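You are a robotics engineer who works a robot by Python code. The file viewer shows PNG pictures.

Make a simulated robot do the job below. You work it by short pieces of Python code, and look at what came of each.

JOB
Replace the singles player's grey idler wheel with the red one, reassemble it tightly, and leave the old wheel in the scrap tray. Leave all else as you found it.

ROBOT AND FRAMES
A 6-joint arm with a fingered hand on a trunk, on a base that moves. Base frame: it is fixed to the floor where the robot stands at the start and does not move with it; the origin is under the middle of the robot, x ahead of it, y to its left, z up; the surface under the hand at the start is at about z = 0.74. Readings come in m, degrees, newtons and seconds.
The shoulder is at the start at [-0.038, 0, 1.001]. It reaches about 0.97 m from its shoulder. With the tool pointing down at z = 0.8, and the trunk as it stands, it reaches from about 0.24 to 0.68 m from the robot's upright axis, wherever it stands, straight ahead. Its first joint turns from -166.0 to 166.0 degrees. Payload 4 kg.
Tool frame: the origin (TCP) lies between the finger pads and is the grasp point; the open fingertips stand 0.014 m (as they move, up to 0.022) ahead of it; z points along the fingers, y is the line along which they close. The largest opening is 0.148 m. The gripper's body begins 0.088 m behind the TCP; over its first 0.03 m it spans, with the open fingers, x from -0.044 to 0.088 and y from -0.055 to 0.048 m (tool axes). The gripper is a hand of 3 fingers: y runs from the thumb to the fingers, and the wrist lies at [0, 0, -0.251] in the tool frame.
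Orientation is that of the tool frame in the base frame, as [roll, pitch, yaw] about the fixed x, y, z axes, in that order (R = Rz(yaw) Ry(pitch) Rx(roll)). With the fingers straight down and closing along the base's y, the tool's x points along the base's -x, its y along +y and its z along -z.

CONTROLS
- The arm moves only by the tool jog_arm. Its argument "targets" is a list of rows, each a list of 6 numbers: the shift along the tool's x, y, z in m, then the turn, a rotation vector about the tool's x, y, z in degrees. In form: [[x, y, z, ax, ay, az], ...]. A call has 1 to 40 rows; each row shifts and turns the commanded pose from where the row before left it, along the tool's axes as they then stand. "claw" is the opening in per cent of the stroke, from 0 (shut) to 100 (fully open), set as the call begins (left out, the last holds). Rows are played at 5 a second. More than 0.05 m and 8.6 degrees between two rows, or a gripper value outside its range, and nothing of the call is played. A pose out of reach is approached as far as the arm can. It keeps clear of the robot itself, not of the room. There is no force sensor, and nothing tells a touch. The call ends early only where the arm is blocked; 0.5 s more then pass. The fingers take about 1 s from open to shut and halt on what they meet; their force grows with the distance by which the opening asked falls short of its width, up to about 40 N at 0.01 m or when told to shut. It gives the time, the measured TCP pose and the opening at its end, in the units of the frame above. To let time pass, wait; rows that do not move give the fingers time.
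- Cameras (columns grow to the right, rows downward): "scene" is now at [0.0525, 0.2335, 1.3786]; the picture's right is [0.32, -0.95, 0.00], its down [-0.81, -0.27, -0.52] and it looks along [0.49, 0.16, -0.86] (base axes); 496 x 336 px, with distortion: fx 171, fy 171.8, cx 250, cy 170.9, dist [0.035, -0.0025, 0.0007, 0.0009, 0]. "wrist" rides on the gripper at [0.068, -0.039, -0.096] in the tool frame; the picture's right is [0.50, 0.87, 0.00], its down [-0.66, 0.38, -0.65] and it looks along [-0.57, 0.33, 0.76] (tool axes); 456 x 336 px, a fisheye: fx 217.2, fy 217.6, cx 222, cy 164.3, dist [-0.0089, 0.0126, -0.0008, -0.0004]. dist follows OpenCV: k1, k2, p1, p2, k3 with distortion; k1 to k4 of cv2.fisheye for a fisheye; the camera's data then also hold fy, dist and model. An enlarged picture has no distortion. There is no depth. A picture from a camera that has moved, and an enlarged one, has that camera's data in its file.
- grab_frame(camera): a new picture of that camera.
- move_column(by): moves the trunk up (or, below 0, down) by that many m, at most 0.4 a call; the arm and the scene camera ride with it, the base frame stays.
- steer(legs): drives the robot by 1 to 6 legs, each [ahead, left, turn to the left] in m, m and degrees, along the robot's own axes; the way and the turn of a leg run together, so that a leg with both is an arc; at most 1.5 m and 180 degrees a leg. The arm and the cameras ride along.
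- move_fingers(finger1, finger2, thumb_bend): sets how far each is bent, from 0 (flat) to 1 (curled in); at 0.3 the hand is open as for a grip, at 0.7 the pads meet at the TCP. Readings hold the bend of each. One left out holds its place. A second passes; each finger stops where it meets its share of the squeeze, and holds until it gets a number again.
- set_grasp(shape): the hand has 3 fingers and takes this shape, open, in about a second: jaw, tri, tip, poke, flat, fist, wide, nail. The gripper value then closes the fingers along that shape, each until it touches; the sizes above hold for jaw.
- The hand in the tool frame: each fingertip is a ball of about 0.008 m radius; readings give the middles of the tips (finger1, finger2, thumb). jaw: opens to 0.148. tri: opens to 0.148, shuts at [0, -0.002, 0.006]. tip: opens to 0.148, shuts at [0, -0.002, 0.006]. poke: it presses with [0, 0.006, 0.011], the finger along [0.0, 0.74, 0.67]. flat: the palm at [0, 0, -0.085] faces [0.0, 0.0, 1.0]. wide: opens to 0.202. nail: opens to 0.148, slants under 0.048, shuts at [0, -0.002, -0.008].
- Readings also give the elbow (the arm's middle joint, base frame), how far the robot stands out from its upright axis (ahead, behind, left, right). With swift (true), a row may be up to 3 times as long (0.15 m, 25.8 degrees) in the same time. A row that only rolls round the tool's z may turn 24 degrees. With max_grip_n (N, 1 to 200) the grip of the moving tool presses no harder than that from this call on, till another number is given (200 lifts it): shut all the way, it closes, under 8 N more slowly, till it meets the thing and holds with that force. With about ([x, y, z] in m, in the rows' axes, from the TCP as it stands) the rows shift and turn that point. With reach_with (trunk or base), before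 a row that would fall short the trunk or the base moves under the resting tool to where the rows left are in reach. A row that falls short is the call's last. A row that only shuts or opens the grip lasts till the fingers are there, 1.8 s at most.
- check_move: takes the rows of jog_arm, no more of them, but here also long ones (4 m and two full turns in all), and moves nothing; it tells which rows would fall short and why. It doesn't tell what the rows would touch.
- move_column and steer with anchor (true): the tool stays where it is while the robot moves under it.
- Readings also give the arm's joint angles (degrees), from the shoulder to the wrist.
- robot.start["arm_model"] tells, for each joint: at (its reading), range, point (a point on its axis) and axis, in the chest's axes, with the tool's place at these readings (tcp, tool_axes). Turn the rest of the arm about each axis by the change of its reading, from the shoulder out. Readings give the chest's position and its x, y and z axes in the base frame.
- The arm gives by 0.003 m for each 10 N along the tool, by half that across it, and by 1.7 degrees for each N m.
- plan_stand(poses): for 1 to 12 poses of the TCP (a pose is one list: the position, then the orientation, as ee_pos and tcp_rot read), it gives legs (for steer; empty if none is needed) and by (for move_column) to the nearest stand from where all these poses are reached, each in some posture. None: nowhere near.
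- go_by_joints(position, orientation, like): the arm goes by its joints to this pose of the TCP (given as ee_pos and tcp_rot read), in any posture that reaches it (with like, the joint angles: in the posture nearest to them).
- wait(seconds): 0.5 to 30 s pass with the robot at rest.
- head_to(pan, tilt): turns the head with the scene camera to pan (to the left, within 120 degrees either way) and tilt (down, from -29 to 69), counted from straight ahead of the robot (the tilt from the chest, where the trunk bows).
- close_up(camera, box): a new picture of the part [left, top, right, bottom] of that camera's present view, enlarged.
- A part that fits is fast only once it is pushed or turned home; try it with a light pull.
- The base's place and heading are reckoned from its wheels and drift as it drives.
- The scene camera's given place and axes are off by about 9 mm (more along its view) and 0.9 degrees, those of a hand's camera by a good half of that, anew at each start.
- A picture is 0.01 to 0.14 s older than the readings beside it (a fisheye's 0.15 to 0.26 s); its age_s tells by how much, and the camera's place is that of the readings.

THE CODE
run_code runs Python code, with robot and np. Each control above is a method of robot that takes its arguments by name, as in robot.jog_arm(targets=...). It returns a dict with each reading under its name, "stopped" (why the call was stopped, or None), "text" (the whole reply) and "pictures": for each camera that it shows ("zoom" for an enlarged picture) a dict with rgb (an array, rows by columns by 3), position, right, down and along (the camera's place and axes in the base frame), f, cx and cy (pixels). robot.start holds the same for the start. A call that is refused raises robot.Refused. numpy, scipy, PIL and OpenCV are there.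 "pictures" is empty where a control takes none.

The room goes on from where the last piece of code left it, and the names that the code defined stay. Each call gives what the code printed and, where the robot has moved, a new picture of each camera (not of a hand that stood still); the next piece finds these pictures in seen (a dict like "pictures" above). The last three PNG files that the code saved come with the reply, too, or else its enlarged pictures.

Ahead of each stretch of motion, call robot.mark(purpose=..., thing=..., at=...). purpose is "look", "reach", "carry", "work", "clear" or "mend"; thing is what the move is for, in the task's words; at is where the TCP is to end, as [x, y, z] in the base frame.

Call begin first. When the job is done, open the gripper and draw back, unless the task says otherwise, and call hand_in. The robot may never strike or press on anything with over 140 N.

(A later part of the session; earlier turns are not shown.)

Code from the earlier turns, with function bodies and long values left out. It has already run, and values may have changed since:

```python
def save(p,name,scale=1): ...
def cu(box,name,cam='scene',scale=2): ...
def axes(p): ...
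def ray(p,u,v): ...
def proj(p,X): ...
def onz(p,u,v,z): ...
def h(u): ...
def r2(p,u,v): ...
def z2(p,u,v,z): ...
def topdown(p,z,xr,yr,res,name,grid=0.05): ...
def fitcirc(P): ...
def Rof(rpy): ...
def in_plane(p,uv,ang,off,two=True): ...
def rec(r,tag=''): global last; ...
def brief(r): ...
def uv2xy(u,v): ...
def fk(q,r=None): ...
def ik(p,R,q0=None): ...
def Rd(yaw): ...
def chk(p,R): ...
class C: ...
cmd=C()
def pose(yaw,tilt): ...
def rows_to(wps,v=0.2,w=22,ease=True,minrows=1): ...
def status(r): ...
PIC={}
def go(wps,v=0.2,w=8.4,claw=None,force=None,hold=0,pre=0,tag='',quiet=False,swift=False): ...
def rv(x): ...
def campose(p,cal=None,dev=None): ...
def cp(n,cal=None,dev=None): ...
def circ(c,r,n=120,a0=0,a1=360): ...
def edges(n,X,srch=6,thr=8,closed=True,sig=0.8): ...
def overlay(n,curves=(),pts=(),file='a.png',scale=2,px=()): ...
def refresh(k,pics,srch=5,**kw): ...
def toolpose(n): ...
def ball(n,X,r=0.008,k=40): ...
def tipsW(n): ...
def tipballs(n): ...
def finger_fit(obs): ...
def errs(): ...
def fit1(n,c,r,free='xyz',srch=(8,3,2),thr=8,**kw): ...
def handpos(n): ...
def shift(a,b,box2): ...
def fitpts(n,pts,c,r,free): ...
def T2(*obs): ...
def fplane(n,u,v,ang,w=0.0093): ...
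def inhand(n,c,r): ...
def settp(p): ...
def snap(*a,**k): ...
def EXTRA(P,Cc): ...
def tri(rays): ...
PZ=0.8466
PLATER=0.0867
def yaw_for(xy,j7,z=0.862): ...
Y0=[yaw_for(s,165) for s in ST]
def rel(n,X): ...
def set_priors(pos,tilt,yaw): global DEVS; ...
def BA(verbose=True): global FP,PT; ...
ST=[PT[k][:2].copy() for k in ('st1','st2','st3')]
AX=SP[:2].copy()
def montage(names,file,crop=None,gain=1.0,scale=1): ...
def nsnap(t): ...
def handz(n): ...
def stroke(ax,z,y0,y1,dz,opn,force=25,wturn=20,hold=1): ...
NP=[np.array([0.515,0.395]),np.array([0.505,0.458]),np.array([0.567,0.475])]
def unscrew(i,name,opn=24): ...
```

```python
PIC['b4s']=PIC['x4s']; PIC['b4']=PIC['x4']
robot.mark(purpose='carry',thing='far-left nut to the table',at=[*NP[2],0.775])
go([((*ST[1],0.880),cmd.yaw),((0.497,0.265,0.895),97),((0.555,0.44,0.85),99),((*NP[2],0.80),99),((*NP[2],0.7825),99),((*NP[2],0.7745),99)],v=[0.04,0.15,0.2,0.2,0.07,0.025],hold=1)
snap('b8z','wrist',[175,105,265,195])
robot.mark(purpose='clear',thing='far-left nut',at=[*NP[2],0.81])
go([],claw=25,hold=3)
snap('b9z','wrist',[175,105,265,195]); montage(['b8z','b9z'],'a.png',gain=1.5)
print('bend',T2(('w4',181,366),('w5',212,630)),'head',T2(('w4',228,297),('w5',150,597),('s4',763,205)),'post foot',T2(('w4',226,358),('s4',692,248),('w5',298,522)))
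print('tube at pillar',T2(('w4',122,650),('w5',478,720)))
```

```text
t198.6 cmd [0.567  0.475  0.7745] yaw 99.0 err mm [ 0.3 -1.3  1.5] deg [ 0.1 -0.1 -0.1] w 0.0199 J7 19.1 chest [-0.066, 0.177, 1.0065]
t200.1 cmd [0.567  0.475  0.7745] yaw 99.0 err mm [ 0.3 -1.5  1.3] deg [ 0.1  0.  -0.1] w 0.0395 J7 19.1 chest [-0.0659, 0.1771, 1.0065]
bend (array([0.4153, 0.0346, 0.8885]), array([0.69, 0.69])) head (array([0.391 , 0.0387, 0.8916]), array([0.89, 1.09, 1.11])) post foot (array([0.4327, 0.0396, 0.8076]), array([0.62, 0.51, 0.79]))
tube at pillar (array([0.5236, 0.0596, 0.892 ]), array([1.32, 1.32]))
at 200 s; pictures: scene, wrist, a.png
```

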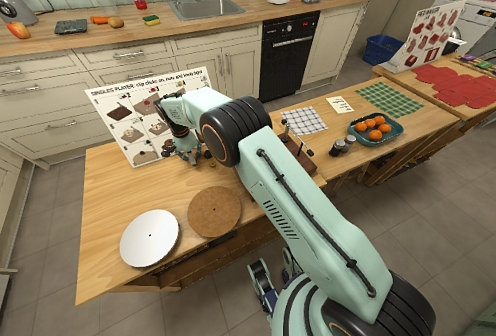

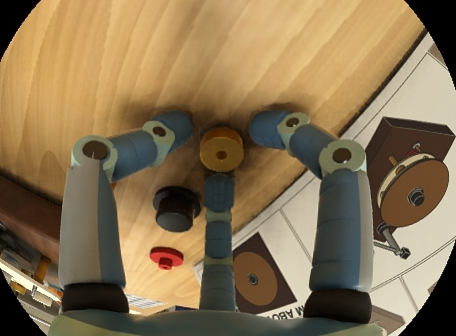

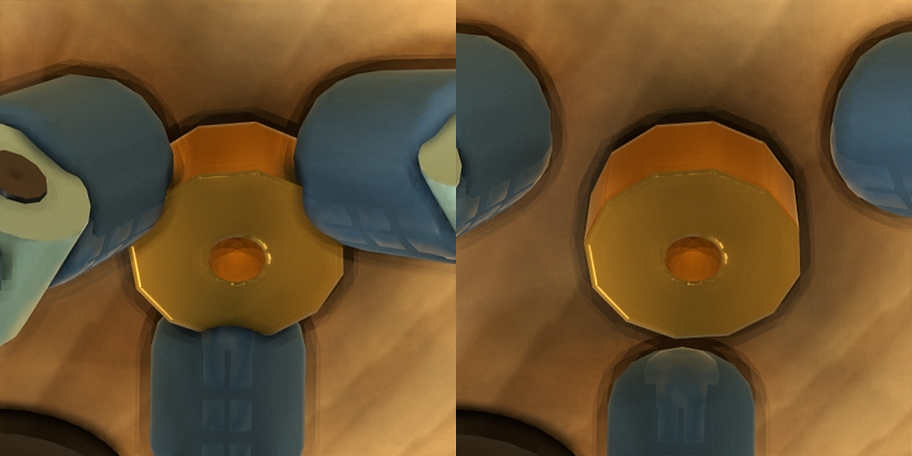

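```python
go([((*NP[2],0.815),99)],v=0.15,quiet=True)
robot.mark(purpose='reach',thing='right nut',at=[*ST[2],0.861])
go([((0.55,0.42,0.885),60),((0.48,0.22,0.925),-30),((0.452,0.130,0.92),-70),((*ST[2],0.885),Y0[2])],v=0.22,w=18,swift=True,hold=2,claw=24)
snap('c0z','wrist',[185,85,255,155],'b.png'); snap('c0','wrist',[20,0,440,300]); snap('c0s','scene',[245,115,315,180],'c.png')
print(handz('c0'))
```

```text
t203.9 cmd [0.4483 0.1209 0.885 ] yaw -85.0 err mm [0.4 1.  0.9] deg [-0.1 -0.1 -0.1] w 0.0352 J7 165.5 chest [-0.0661, 0.1771, 1.0065]
(array([0.4513, 0.1226, 0.8846]), 0.16, 100)
at 204 s; pictures: scene, wrist, b.png, c.png
```

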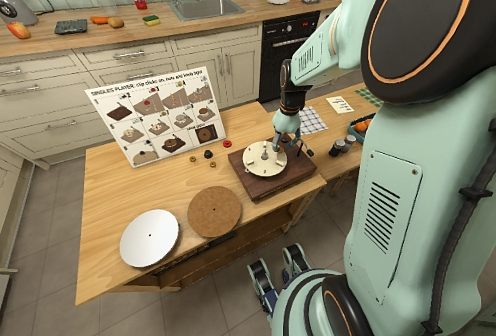

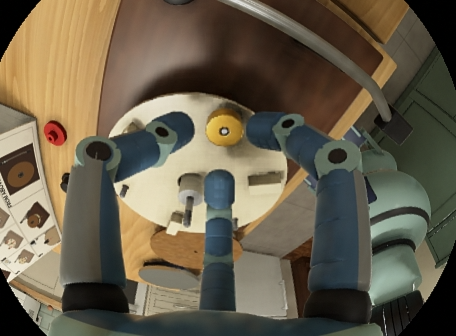

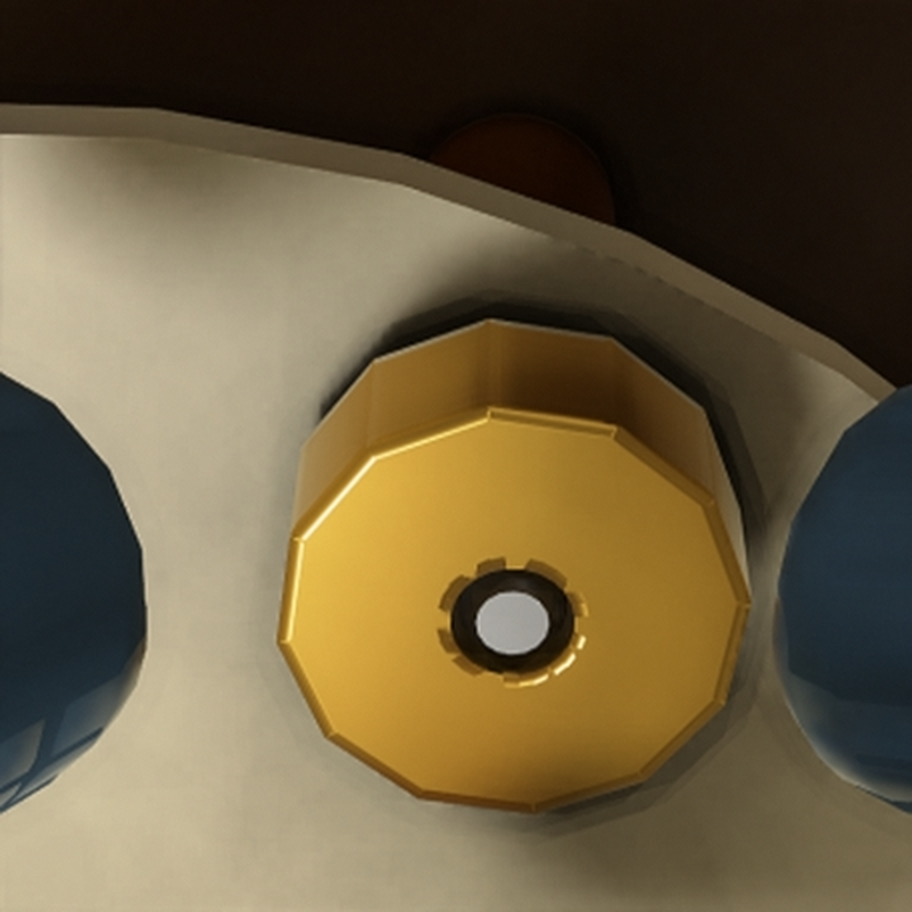

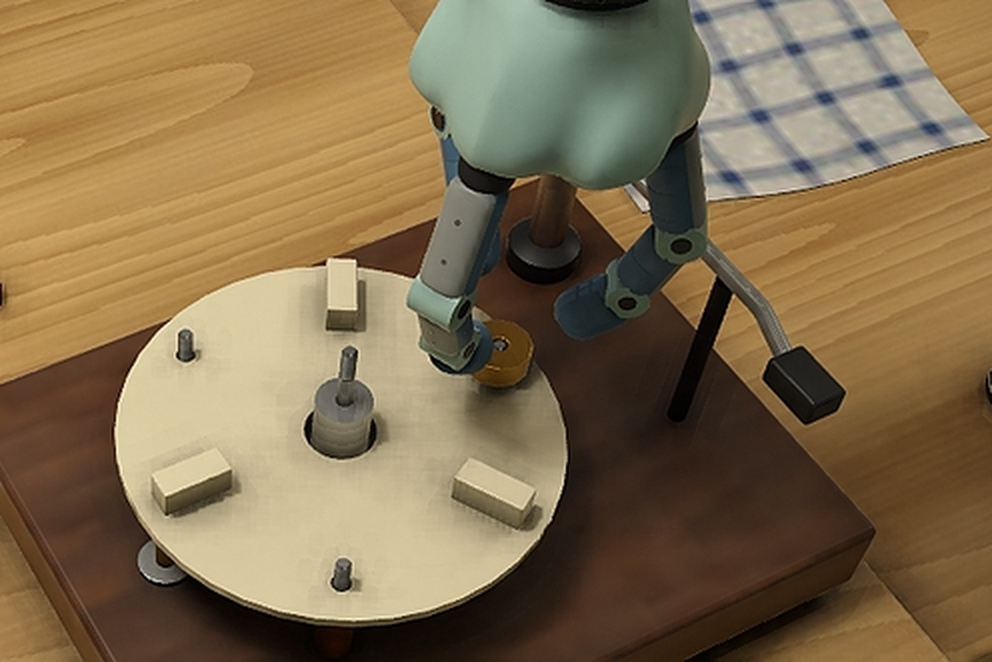

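```python
for n,uv in (('a0z',(467,602)),('b0z',(458,600)),('c0z',(512,622))):
    X=z2(cp(n),*uv,0.8585); print(n,X,(X-PIC[n]['cmd'][0])*1e3, 'rel tool',rel(n,X))
for n,uv in (('b4s',(667,184)),('b4s',(462,468)),('c0s',(185,333)),('c0s',(343,562)),('b4s',(470,191))): print(n,z2(cp(n),*uv,0.8585 if uv[1]!=191 else 0.8924))
print(ST,AX)
save(PIC['c0'],'a.png',2)
overlay('c0',[circ([*AX,PZ],PLATER)],[[*AX,0.8924]]+[[*s,0.8585] for s in ST],file='a.png')
print(last['joint angles'])
```

```text
a0z [0.3668 0.2127 0.8585] [ -0.0556   0.2097 -26.5   ] rel tool [ -0.5  -0.2 -25.5]
b0z [0.4847 0.2373 0.8585] [ -2.2074   0.0656 -26.5   ] rel tool [ -0.6   0.5 -26.5]
c0z [0.4453 0.1223 0.8585] [ -2.9902   1.4    -26.5   ] rel tool [ -3.8   0.2 -27. ]
b4s [0.4483 0.1209 0.8585]
b4s [0.3675 0.2129 0.8585]
c0s [0.4875 0.2373 0.8585]
c0s [0.368  0.2126 0.8585]
b4s [0.4343 0.1906 0.8924]
[array([0.3672, 0.2124]), array([0.4869, 0.2372]), array([0.4483, 0.1209])] [0.4341 0.1903]
[13.7, 14.4, 0.0, 103.2, 3.4, 51.3, 165.5]
at 204 s; pictures: a.png
```

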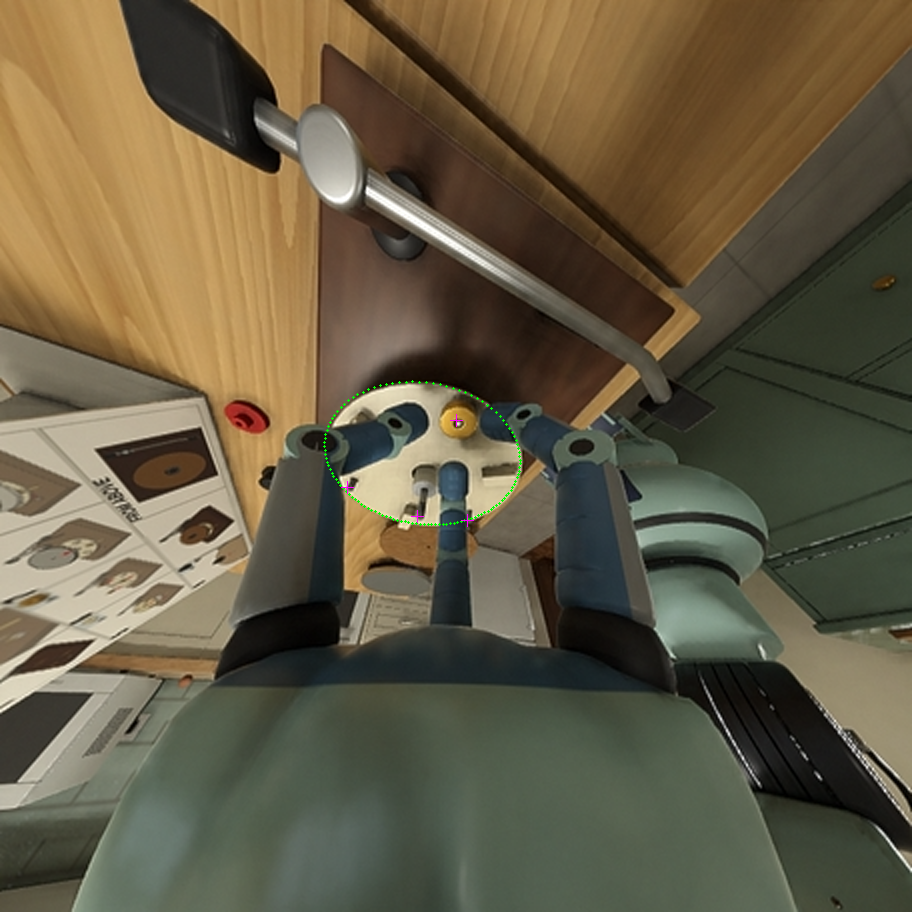

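```python
print(PIC['c0z']['age_s'],PIC['b0z']['age_s'],PIC['a0z']['age_s'])
def blob(n,uv,rad=25,lo=120):
    im=PIC[n]['rgb'].astype(float); u,v=int(h(uv[0])),int(h(uv[1])); w=im[max(v-rad,0):v+rad,max(u-rad,0):u+rad]; m=(w.min(2)>lo)
    yy,xx=np.nonzero(m); return ((xx.mean()+max(u-rad,0))*2+.5,(yy.mean()+max(v-rad,0))*2+.5)
r=rec(robot.wait(seconds=0.5)); status(r)
snap('c1z','wrist',[185,85,255,155],'b.png'); snap('c1','wrist',[20,0,440,300]); snap('c1s','scene',[265,115,305,160],'c.png'); print(PIC['c1z']['age_s'],handz('c1'))
overlay('c1s',tipballs('c1s'),file='c.png')
```

```text
0.242 0.234 0.228
t204.4 cmd [0.4483 0.1209 0.885 ] yaw -85.0 err mm [0.7 1.1 1. ] deg [-0.1 -0.2 -0. ] w 0.0352 J7 165.4 chest [-0.0659, 0.177, 1.0065]
0.254 (array([0.4499, 0.122 , 0.8849]), 0.19, 98)
at 204 s; pictures: scene, wrist, b.png, c.png
```

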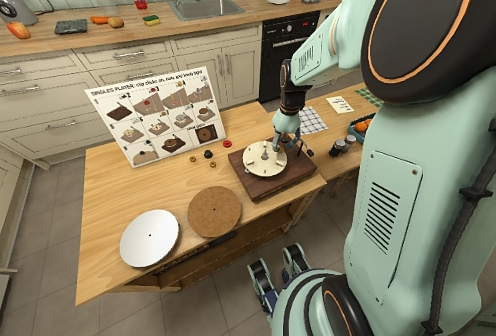

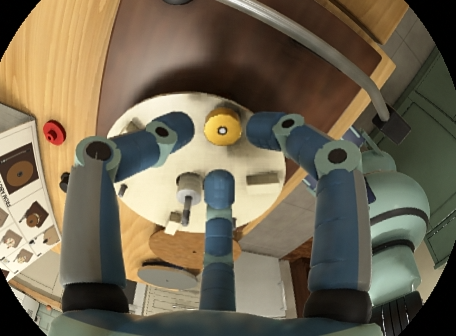

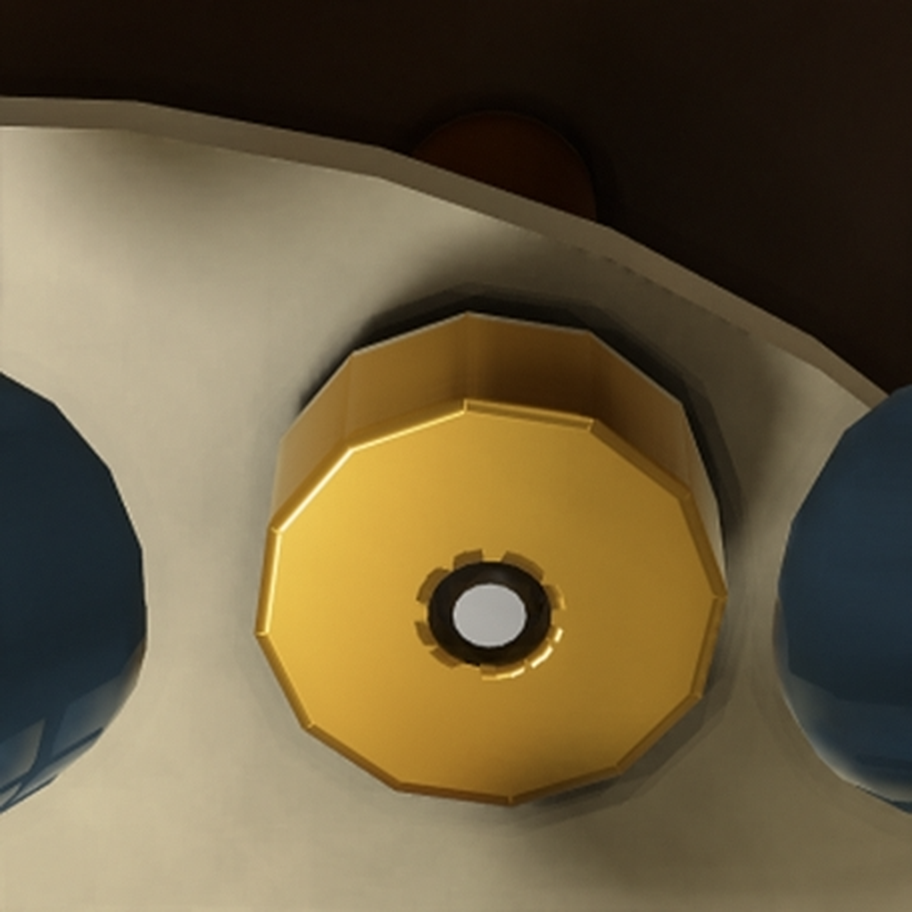

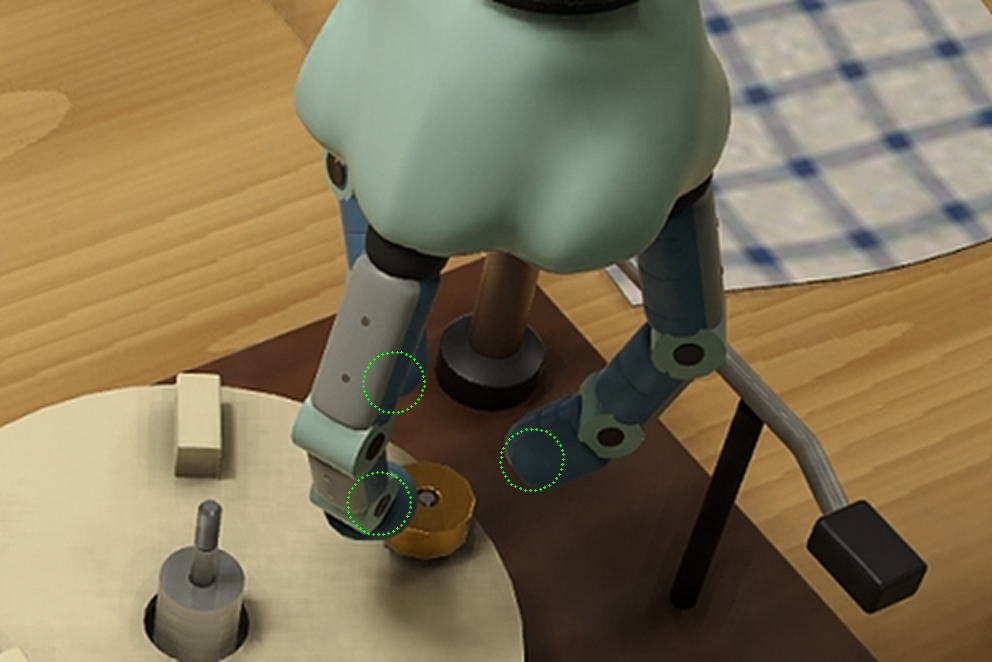

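```python
X=z2(cp('c1z'),490,615,0.8585); print(rel('c1z',X))
ST0=[s.copy() for s in ST]
ST[2]=ST[2]+[-0.0012,0.0]
unscrew(2,'right nut',opn=23)
```

```text
[ -2.5   0.7 -27.1]
[[0.0145, 0.0079, 0.0047], [-0.0163, 0.0094, 0.0065], [0.0003, -0.0182, 0.0051]]
t211.0 cmd [0.4471 0.1209 0.8625] yaw 245.0 err mm [ 0.5 -1.6 -0.4] deg [-0.1  0.   0.2] w 0.0218 J7 -165.2 chest [-0.0655, 0.1769, 1.0066]
t220.6 cmd [0.4471 0.1209 0.8627] yaw 245.0 err mm [-0.1 -0.6  0.2] deg [0.2 0.  0.1] w 0.0194 J7 -165.3 chest [-0.0661, 0.177, 1.0065]
t230.6 cmd [0.4471 0.1209 0.863 ] yaw 245.0 err mm [-0.2  0.4  0.7] deg [ 0.1  0.  -0.1] w 0.0188 J7 -165.0 chest [-0.0657, 0.1771, 1.0065]
t239.1 cmd [0.4471 0.1209 0.866 ] yaw 80.0 err mm [1.6 0.6 0.3] deg [ 0.3  0.  -0. ] w 0.0208 J7 -0.6 chest [-0.0655, 0.1775, 1.0066]
(array([0.4492, 0.1212, 0.8651]), 0.11, 75) [[0.0137, 0.0085, 0.0056], [-0.0145, 0.0085, 0.0056], [0.0007, -0.0189, 0.005]]
at 239 s; pictures: scene, wrist, a.png, b.png
```

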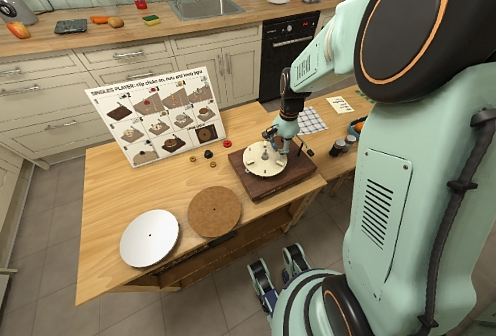

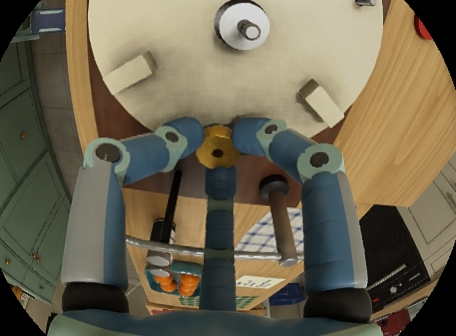

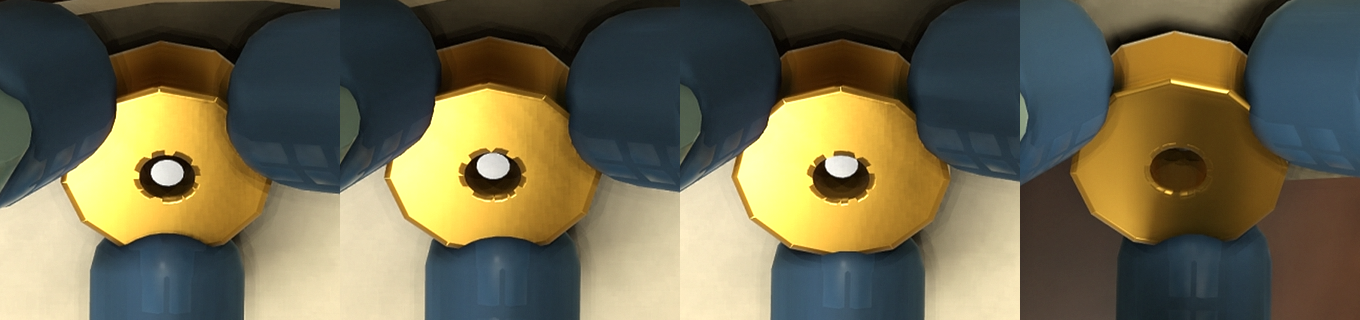

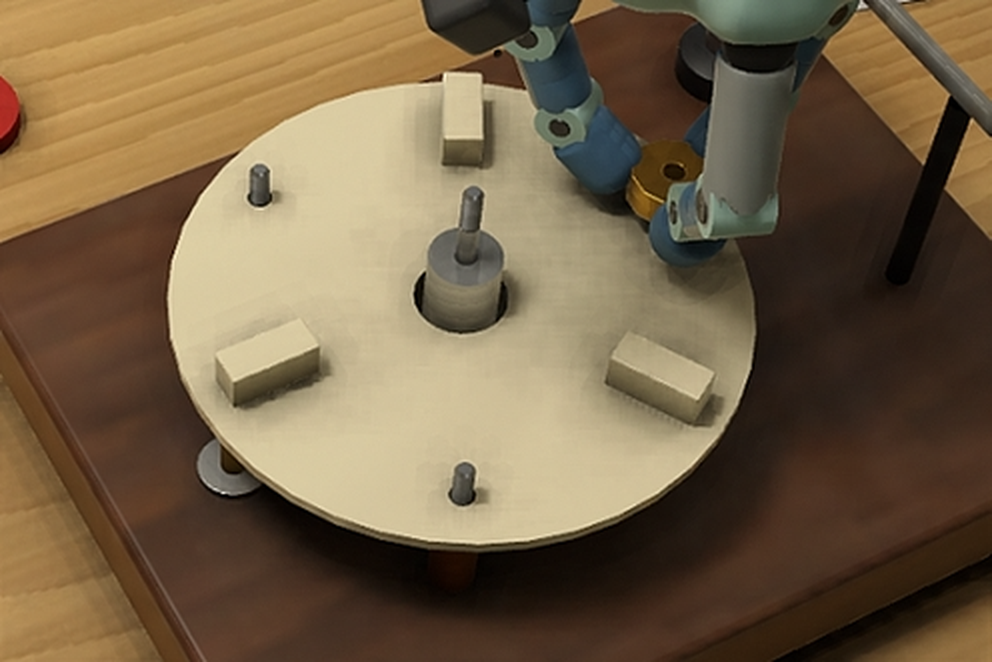

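```python
robot.mark(purpose='carry',thing='right nut to the table',at=[*NP[1],0.775])
go([((*ST[2],0.880),cmd.yaw),((0.453,0.135,0.918),82),((0.48,0.27,0.915),90),((0.502,0.43,0.85),98),((*NP[1],0.80),99),((*NP[1],0.7825),99),((*NP[1],0.7745),99)],v=[0.04,0.12,0.24,0.22,0.16,0.07,0.025],hold=1)
snap('c8z','wrist',[175,105,265,195])
robot.mark(purpose='clear',thing='right nut',at=[*NP[1],0.81])
go([],claw=25,hold=3)
snap('c9z','wrist',[175,105,265,195]); montage(['c8z','c9z'],'a.png',gain=1.5)
PIC['pl_s']=PIC['x4s']
zl=0.8587
for nm,pts in dict(A=[(216,357),(305,319),(319,341),(230,377)],B=[(631,332),(716,371),(698,397),(610,357)],C=[(442,72),(482,72),(485,138),(444,138)]).items():
    P=np.array([z2(cp('pl_s'),*u,zl) for u in pts])[:,:2]-AX; m=P.mean(0); a=np.arctan2(m[1],m[0]); print(nm,np.degrees(a),(P@np.array([[np.cos(a),-np.sin(a)],[np.sin(a),np.cos(a)]])).round(4).tolist())
```

```text
t242.7 cmd [0.505  0.458  0.7745] yaw 99.0 err mm [ 0.7 -1.3  1.7] deg [ 0.1  0.  -0.4] w 0.022 J7 21.7 chest [-0.066, 0.177, 1.0066]
t244.1 cmd [0.505  0.458  0.7745] yaw 99.0 err mm [ 0.5 -1.4  1.2] deg [ 0.1  0.  -0.4] w 0.0391 J7 21.7 chest [-0.0659, 0.1771, 1.0065]
A 101.52938245796152 [[0.0783, -0.004], [0.0495, -0.0045], [0.0497, 0.0044], [0.0779, 0.0041]]
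B -138.1410574497291 [[0.0522, 0.0053], [0.0788, 0.0057], [0.0785, -0.0052], [0.0513, -0.0059]]
C -18.894614837936444 [[0.078, 0.0066], [0.0787, -0.0058], [0.0512, -0.0067], [0.0506, 0.0058]]
at 244 s; pictures: scene, wrist, a.png
```

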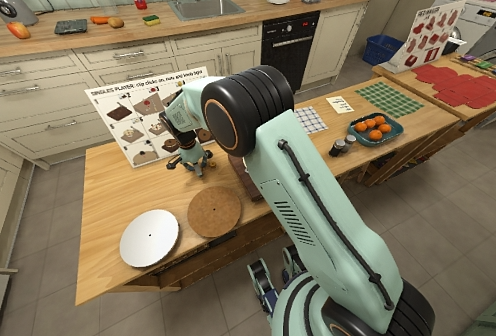

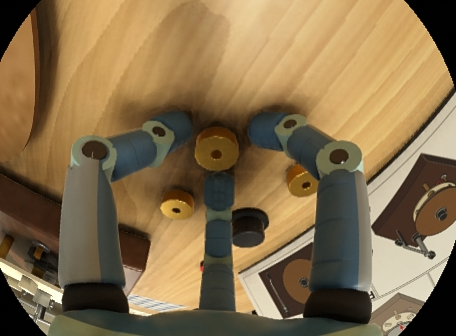

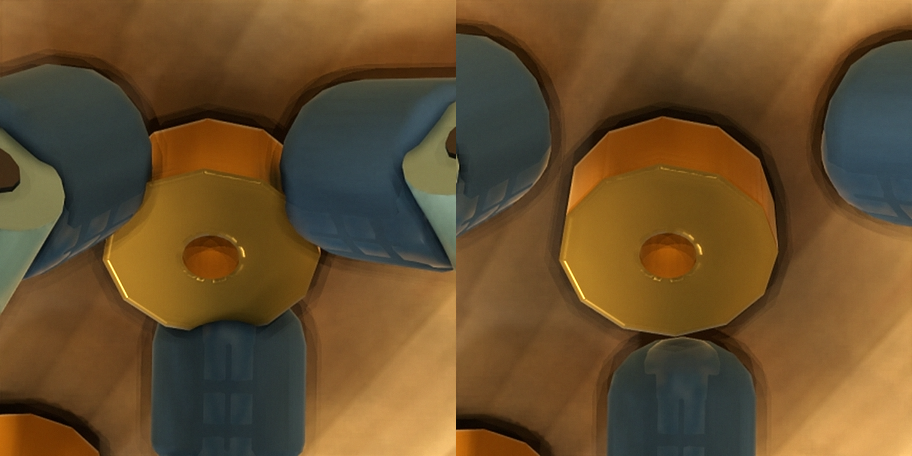

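```python
def shape(s):
    r=rec(robot.set_grasp(shape=s),s); r['cmd']=(cmd.p.copy(),cmd.R.copy(),cmd.yaw); return r
go([((*NP[1],0.815),99)],v=0.15,quiet=True)
robot.mark(purpose='reach',thing='plate',at=[*AX,0.858])
YP=131.5
go([((0.495,0.41,0.885),106),((0.45,0.24,0.925),126),((*AX,0.915),YP)],v=0.22,claw=100,quiet=True)
shape('wide')
go([((*AX,0.885),YP)],v=0.08,claw=90,hold=3); print(last['fingertips'])
snap('q0','wrist',[20,0,440,300]); snap('q0m','wrist',[100,0,340,230]); snap('q0s','scene',[228,120,303,190]); print(handz('q0'))
def lugs(c,a0,z):
    out=[]
    for k in range(3):
        a=np.radians(a0+120*k); e=np.array([np.cos(a),np.sin(a)]); n=np.array([-e[1],e[0]])
        for r0,w0,r1,w1 in [(.051,-.0055,.0785,-.0055),(.051,.0055,.0785,.0055),(.051,-.0055,.051,.0055),(.0785,-.0055,.0785,.0055)]:
            out.append(np.array([[*(c+e*(r0+(r1-r0)*t)+n*(w0+(w1-w0)*t)),z] for t in np.linspace(0,1,8)]))
    return out
overlay('q0m',lugs(AX,101.5,0.8587)+[circ([*AX,PZ],PLATER)],[[*s,0.8585] for s in ST0]+[[*AX,0.8924]],file='a.png'); overlay('q0s',lugs(AX,101.5,0.8587),file='b.png')
```

```text
t249.1 cmd [0.4341 0.1903 0.885 ] yaw 131.5 err mm [ 1.7 -1.  -0.5] deg [-0.1  0.  -0.3] w 0.184 J7 -41.0 chest [-0.0659, 0.177, 1.0065]
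[[0.0854, 0.0497, -0.0048], [-0.086, 0.0504, -0.0046], [-0.0006, -0.099, -0.0065]]
(array([0.4349, 0.1899, 0.8834]), 0.06, 114)
at 249 s; pictures: scene, wrist, a.png, b.png
```

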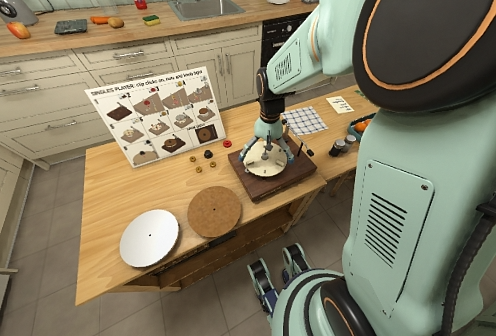

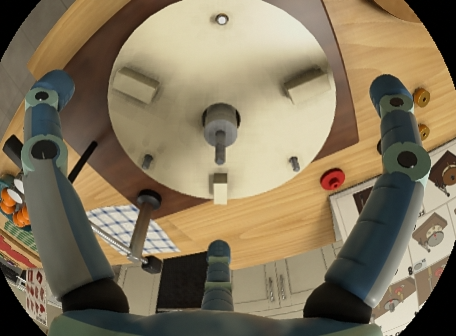

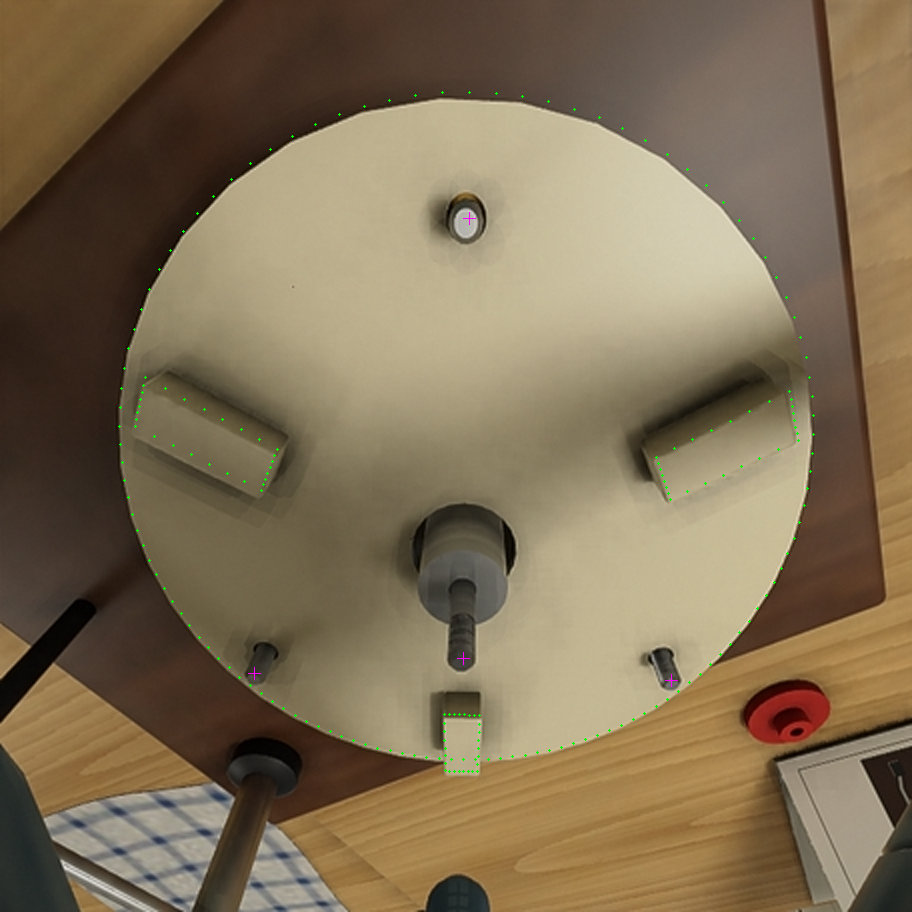

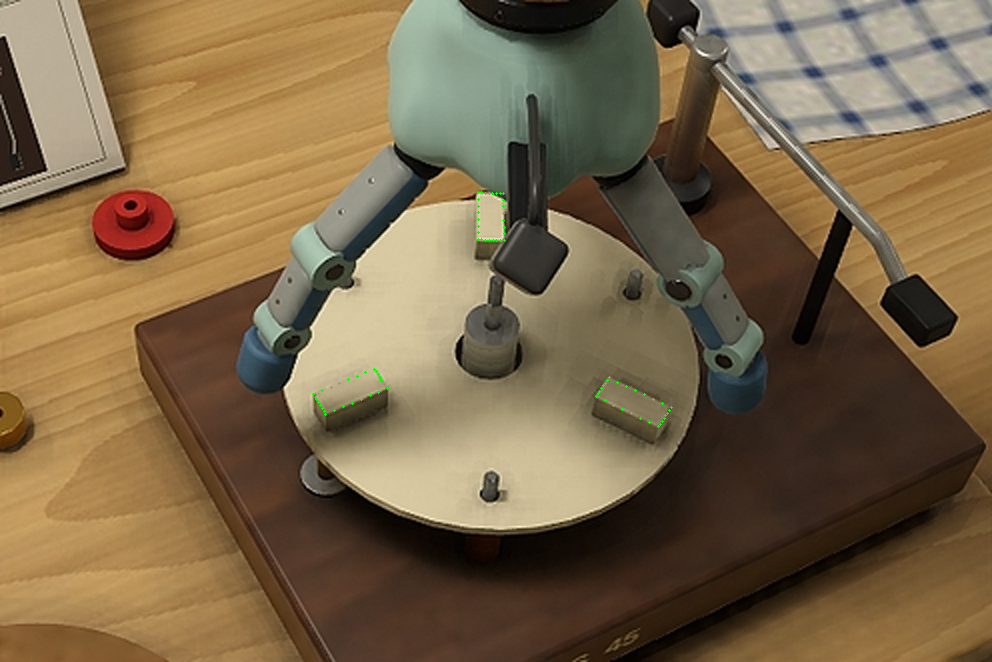

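```python
AXP=AX+[-0.0005,0.0002]
go([((*AXP,0.8590),YP)],v=0.05)
go([],claw=0,force=18,hold=2); print(last['fingertips'])
snap('q1','wrist',[20,0,440,300]); snap('q1s','scene',[228,125,303,190],'a.png'); print(handz('q1'),inhand('q1',[*AX,PZ],PLATER))
snap('q1a','wrist',[200,0,245,45]); snap('q1m','wrist',[90,0,350,250])
robot.mark(purpose='carry',thing='plate',at=[0.475,0.61,0.776])
go([((*AXP,0.8660),YP)],v=0.018,hold=2); print(last['fingertips'])
snap('q2','wrist',[20,0,440,300],'c.png'); snap('q2s','scene',[228,125,303,190],'b.png'); print(inhand('q2',[*AX,PZ+0.006],PLATER))
```

```text
t250.1 cmd [0.4336 0.1905 0.859 ] yaw 131.5 err mm [ 1.2 -1.5  0.6] deg [-0.1  0.  -0.3] w 0.1839 J7 -41.0 chest [-0.0659, 0.1771, 1.0065]
t252.1 cmd [0.4336 0.1905 0.859 ] yaw 131.5 err mm [ 0.4 -0.3  0.9] deg [-0.2 -0.1 -0.3] w 0.1471 J7 -41.0 chest [-0.066, 0.1771, 1.0065]
[[0.0723, 0.0423, 0.0059], [-0.0721, 0.0405, 0.0051], [0.0001, -0.0831, 0.0051]]
(array([0.4341, 0.1906, 0.8586]), 0.08, 106) (array([  0.1,  -0.3, -12. ]), 0.08, 107)
t253.0 cmd [0.4336 0.1905 0.866 ] yaw 131.5 err mm [-0.9 -1.   0.2] deg [-0.1  0.  -0.3] w 0.1452 J7 -41.0 chest [-0.0658, 0.1771, 1.0065]
[[0.0726, 0.041, 0.005], [-0.0721, 0.0405, 0.0051], [0.0004, -0.0845, 0.0036]]
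(array([ -0.2,  -0.6, -12.6]), 0.12, 103)
at 253 s; pictures: scene, wrist, a.png, c.png, b.png
```

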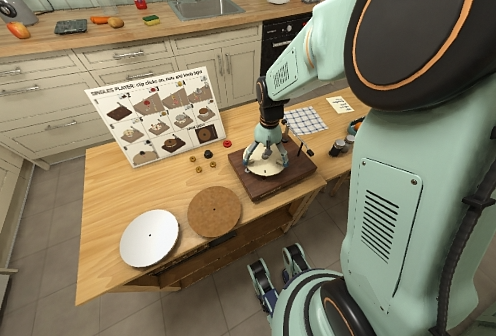

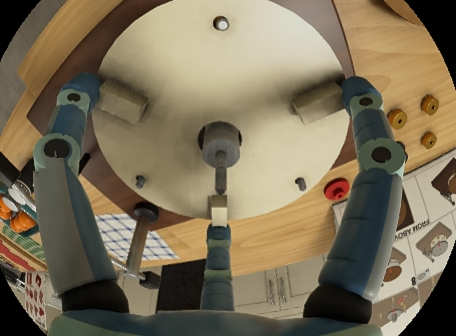

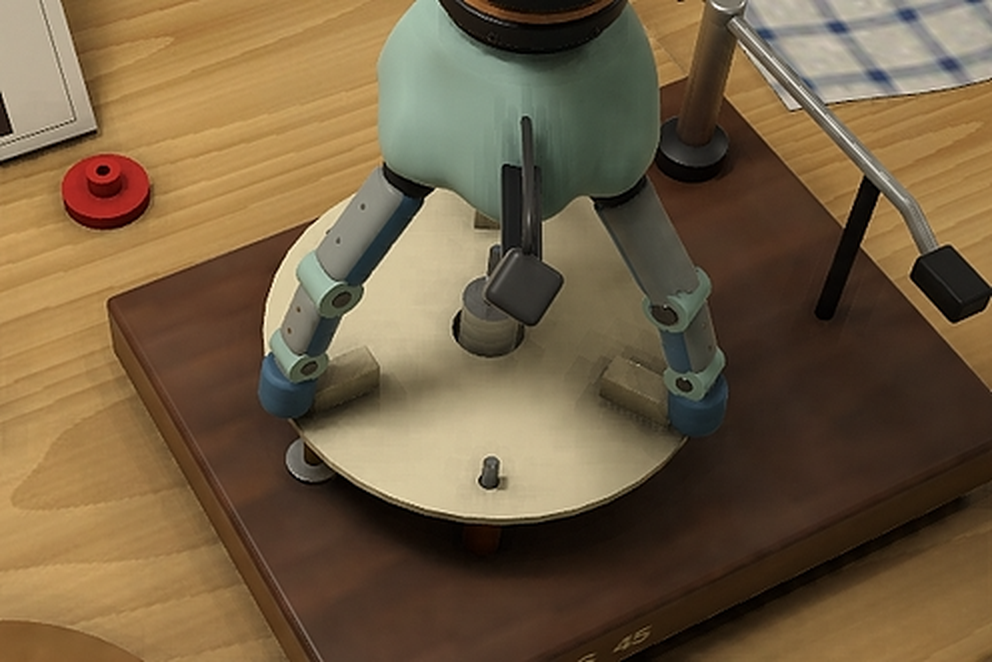

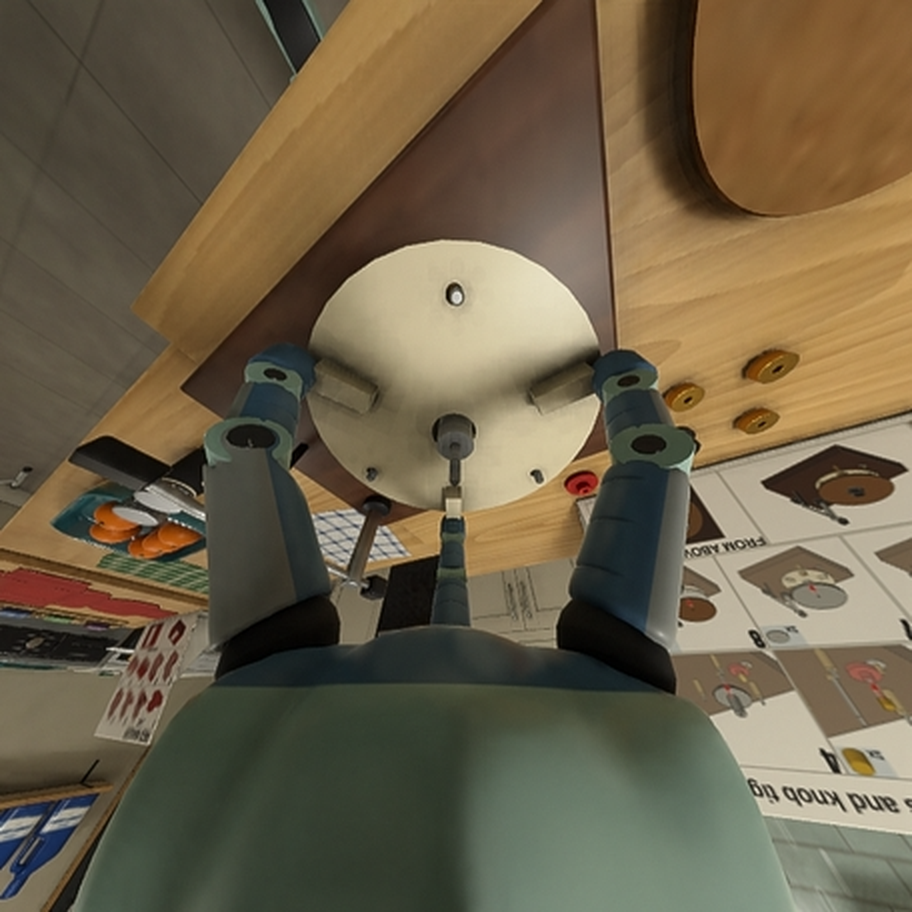

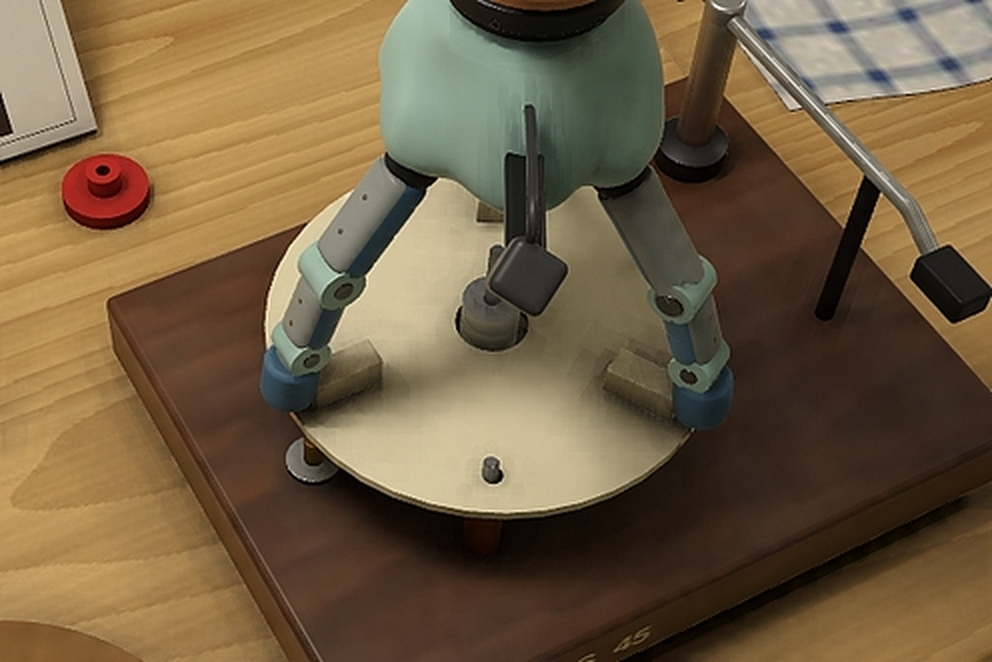

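```python
go([((*AXP,0.878),YP),((*AXP,0.92),YP)],v=[0.025,0.06],claw=0,force=24,hold=2); print(last['fingertips'])
snap('q3','wrist',[20,0,440,300],'a.png'); snap('q3s','scene',[228,115,303,190],'b.png'); print(inhand('q3',[*AX,0.907],PLATER))
```

```text
t254.9 cmd [0.4336 0.1905 0.92  ] yaw 131.5 err mm [ 1.1 -0.5  0.7] deg [-0.1  0.  -0.3] w 0.1452 J7 -40.9 chest [-0.0657, 0.1771, 1.0065]
[[0.0726, 0.041, 0.005], [-0.0721, 0.0405, 0.0051], [0.0002, -0.0836, 0.0056]]
(array([ -0.3,  -0.4, -12.9]), 0.09, 103)
at 255 s; pictures: scene, wrist, a.png, b.png
```

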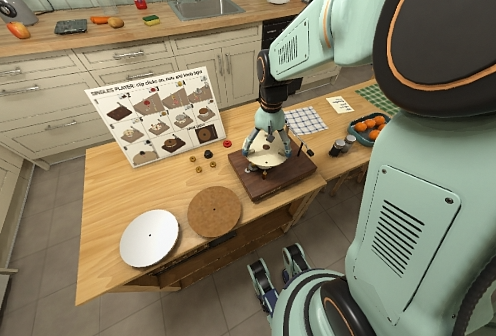

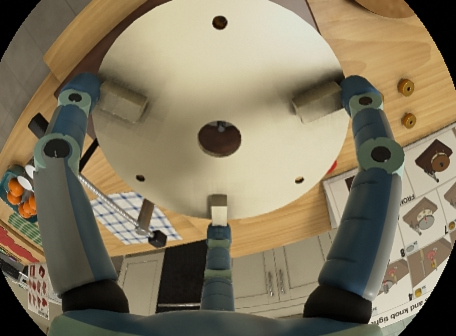

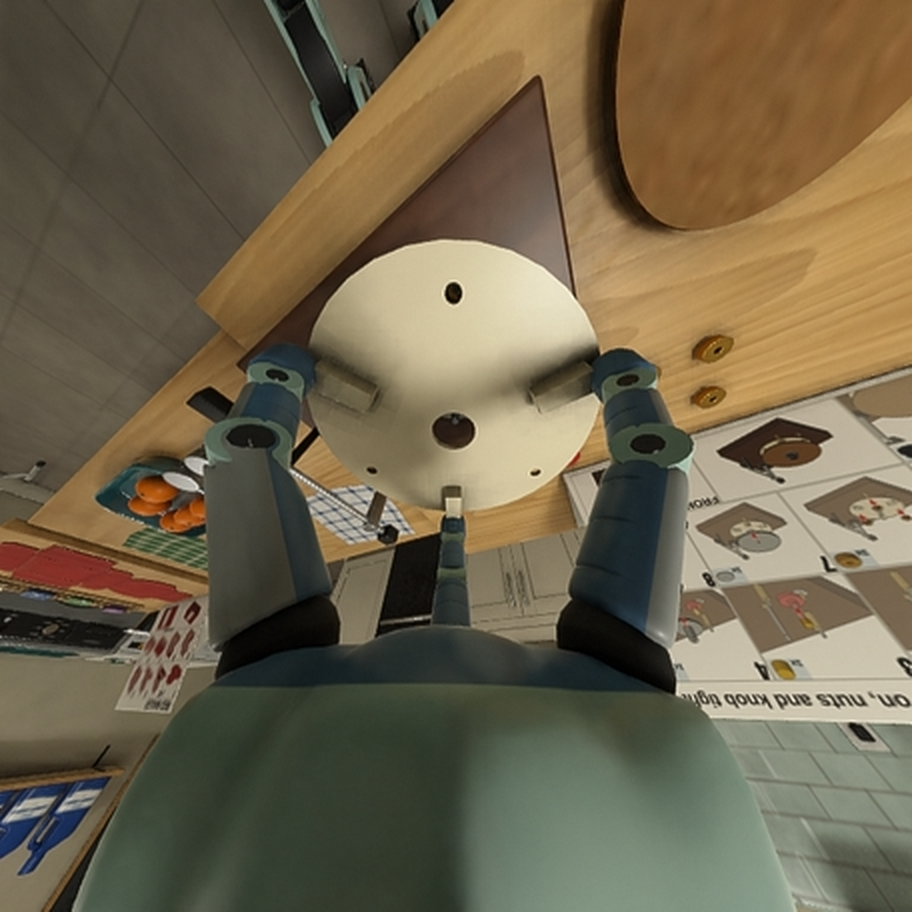

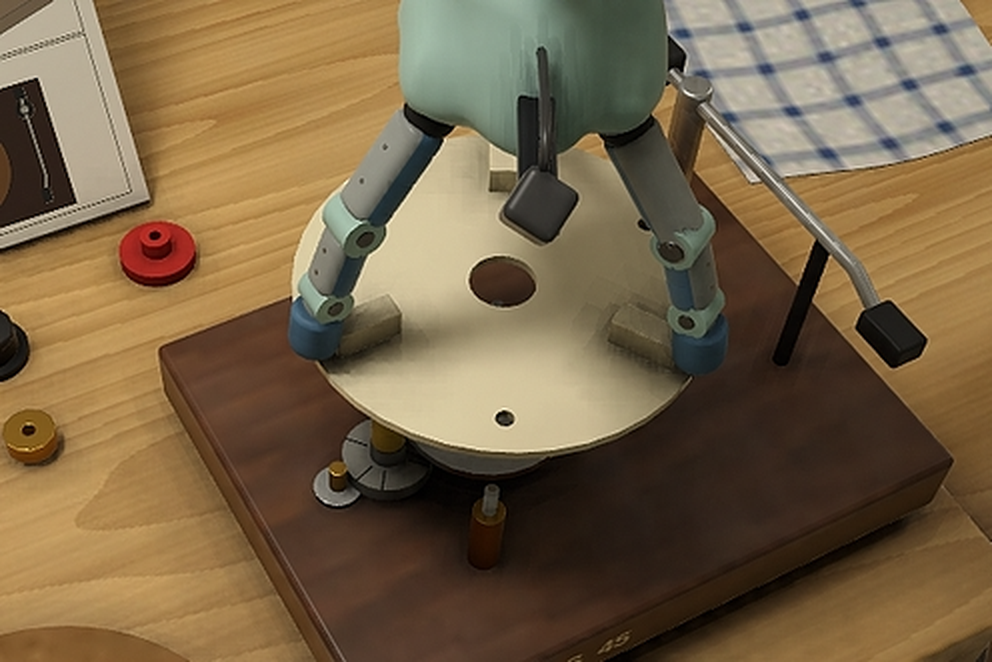

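```python
PP=np.array([0.475,0.61])
go([((0.438,0.23,0.922),YP),((0.455,0.40,0.895),YP),((0.472,0.57,0.83),YP),((*PP,0.80),YP),((*PP,0.784),YP),((*PP,0.7765),YP)],v=[0.1,0.17,0.18,0.12,0.06,0.02],hold=2)
snap('q4','wrist',[20,0,440,300]); print(inhand('q4',[*PP,0.764],PLATER))
robot.mark(purpose='clear',thing='plate',at=[*PP,0.82])
go([],claw=88,hold=3)
snap('q5','wrist',[20,0,440,300],'a.png'); snap('q5m','wrist',[90,0,350,250]); print(inhand('q5',[*PP,0.764],PLATER))
snap('d0s','scene',[232,135,298,190],'b.png')
```

```text
t260.0 cmd [0.475  0.61   0.7765] yaw 131.5 err mm [ 2.  -2.3  3.3] deg [-0.1  0.  -0.3] w 0.1445 J7 2.2 chest [-0.0662, 0.1768, 1.0065]
(array([  0.2,  -0.8, -12.9]), 0.07, 108)
t261.7 cmd [0.475  0.61   0.7765] yaw 131.5 err mm [ 1.5 -3.   2.1] deg [-0.1  0.  -0.3] w 0.1785 J7 2.3 chest [-0.0659, 0.1771, 1.0065]
(array([  0.2,  -0.8, -10. ]), 0.06, 117)
at 262 s; pictures: scene, wrist, a.png, b.png
```

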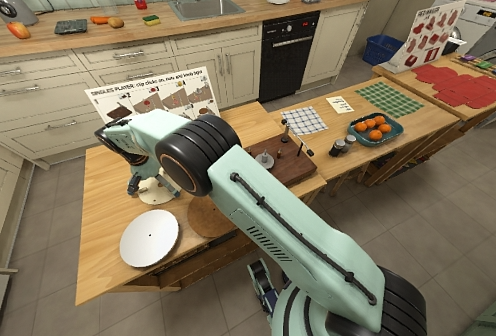

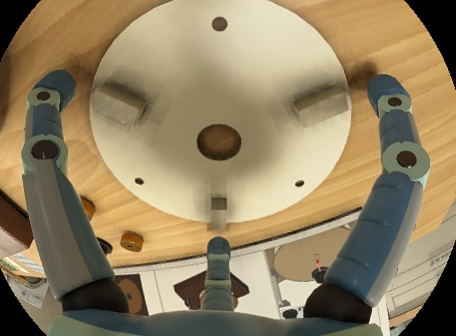

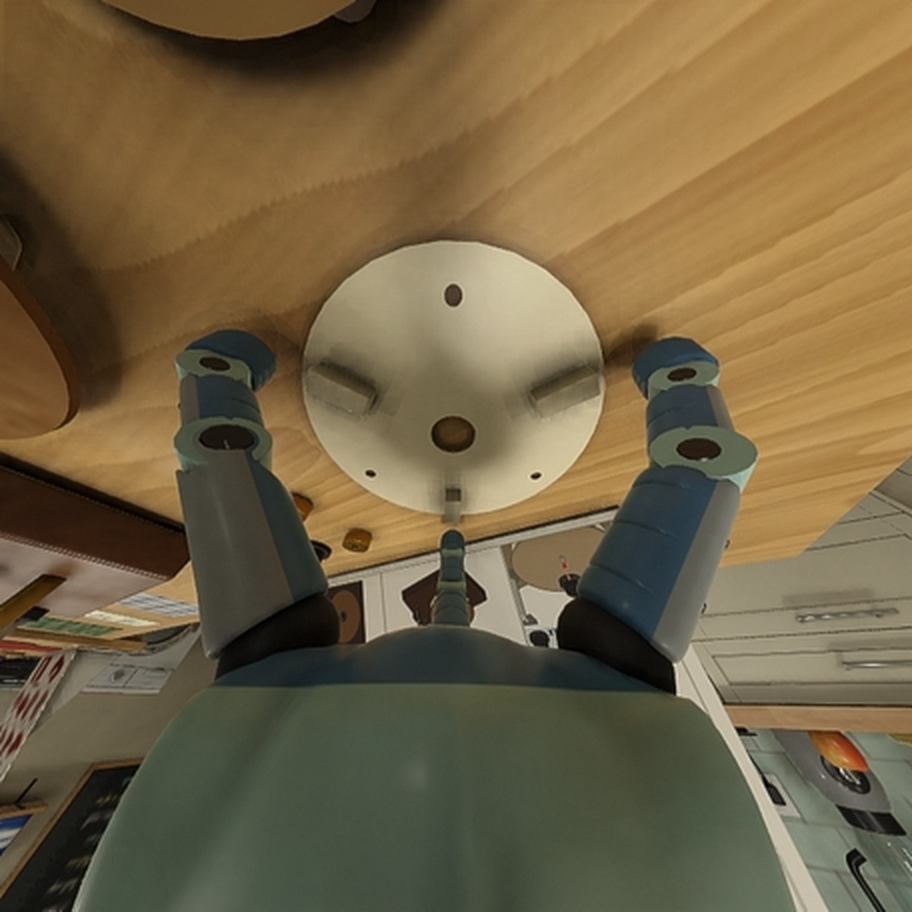

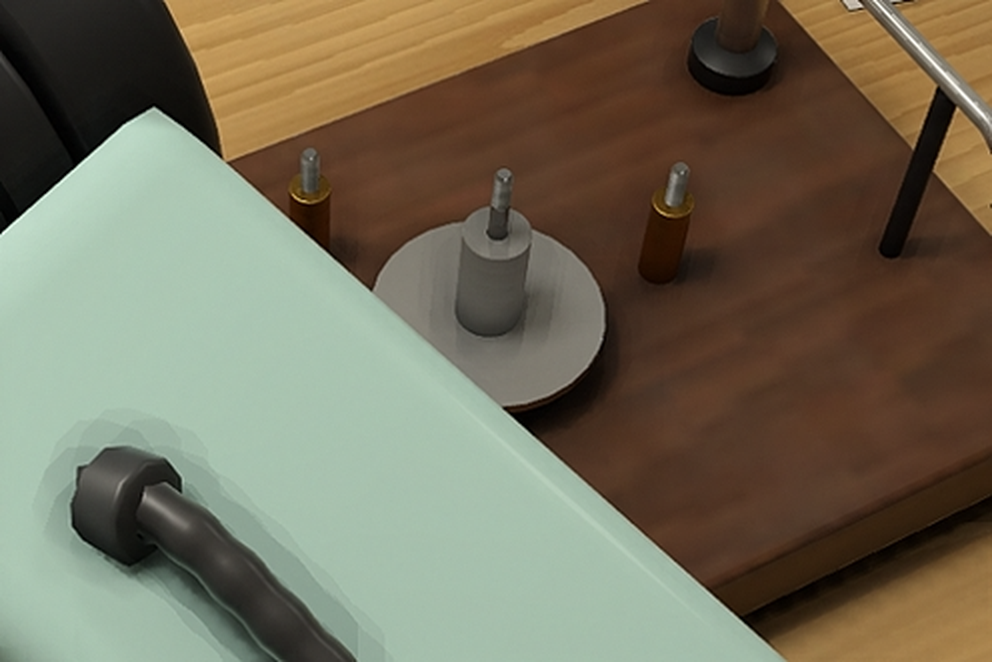

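```python
go([((*PP,0.82),YP)],v=0.15,quiet=True)
robot.mark(purpose='reach',thing='drive wheel',at=[*AX,0.858])
go([((0.47,0.53,0.885),YP),((0.445,0.29,0.93),126),((0.437,0.21,0.925),120)],v=0.24,claw=72,quiet=True)
shape('tri')
snap('d1','wrist',[20,0,440,300]); snap('d1m','wrist',[120,0,320,200],'a.png'); snap('d1s','scene',[236,138,288,186],'b.png')
```

```text
at 266 s; pictures: scene, wrist, a.png, b.png
```

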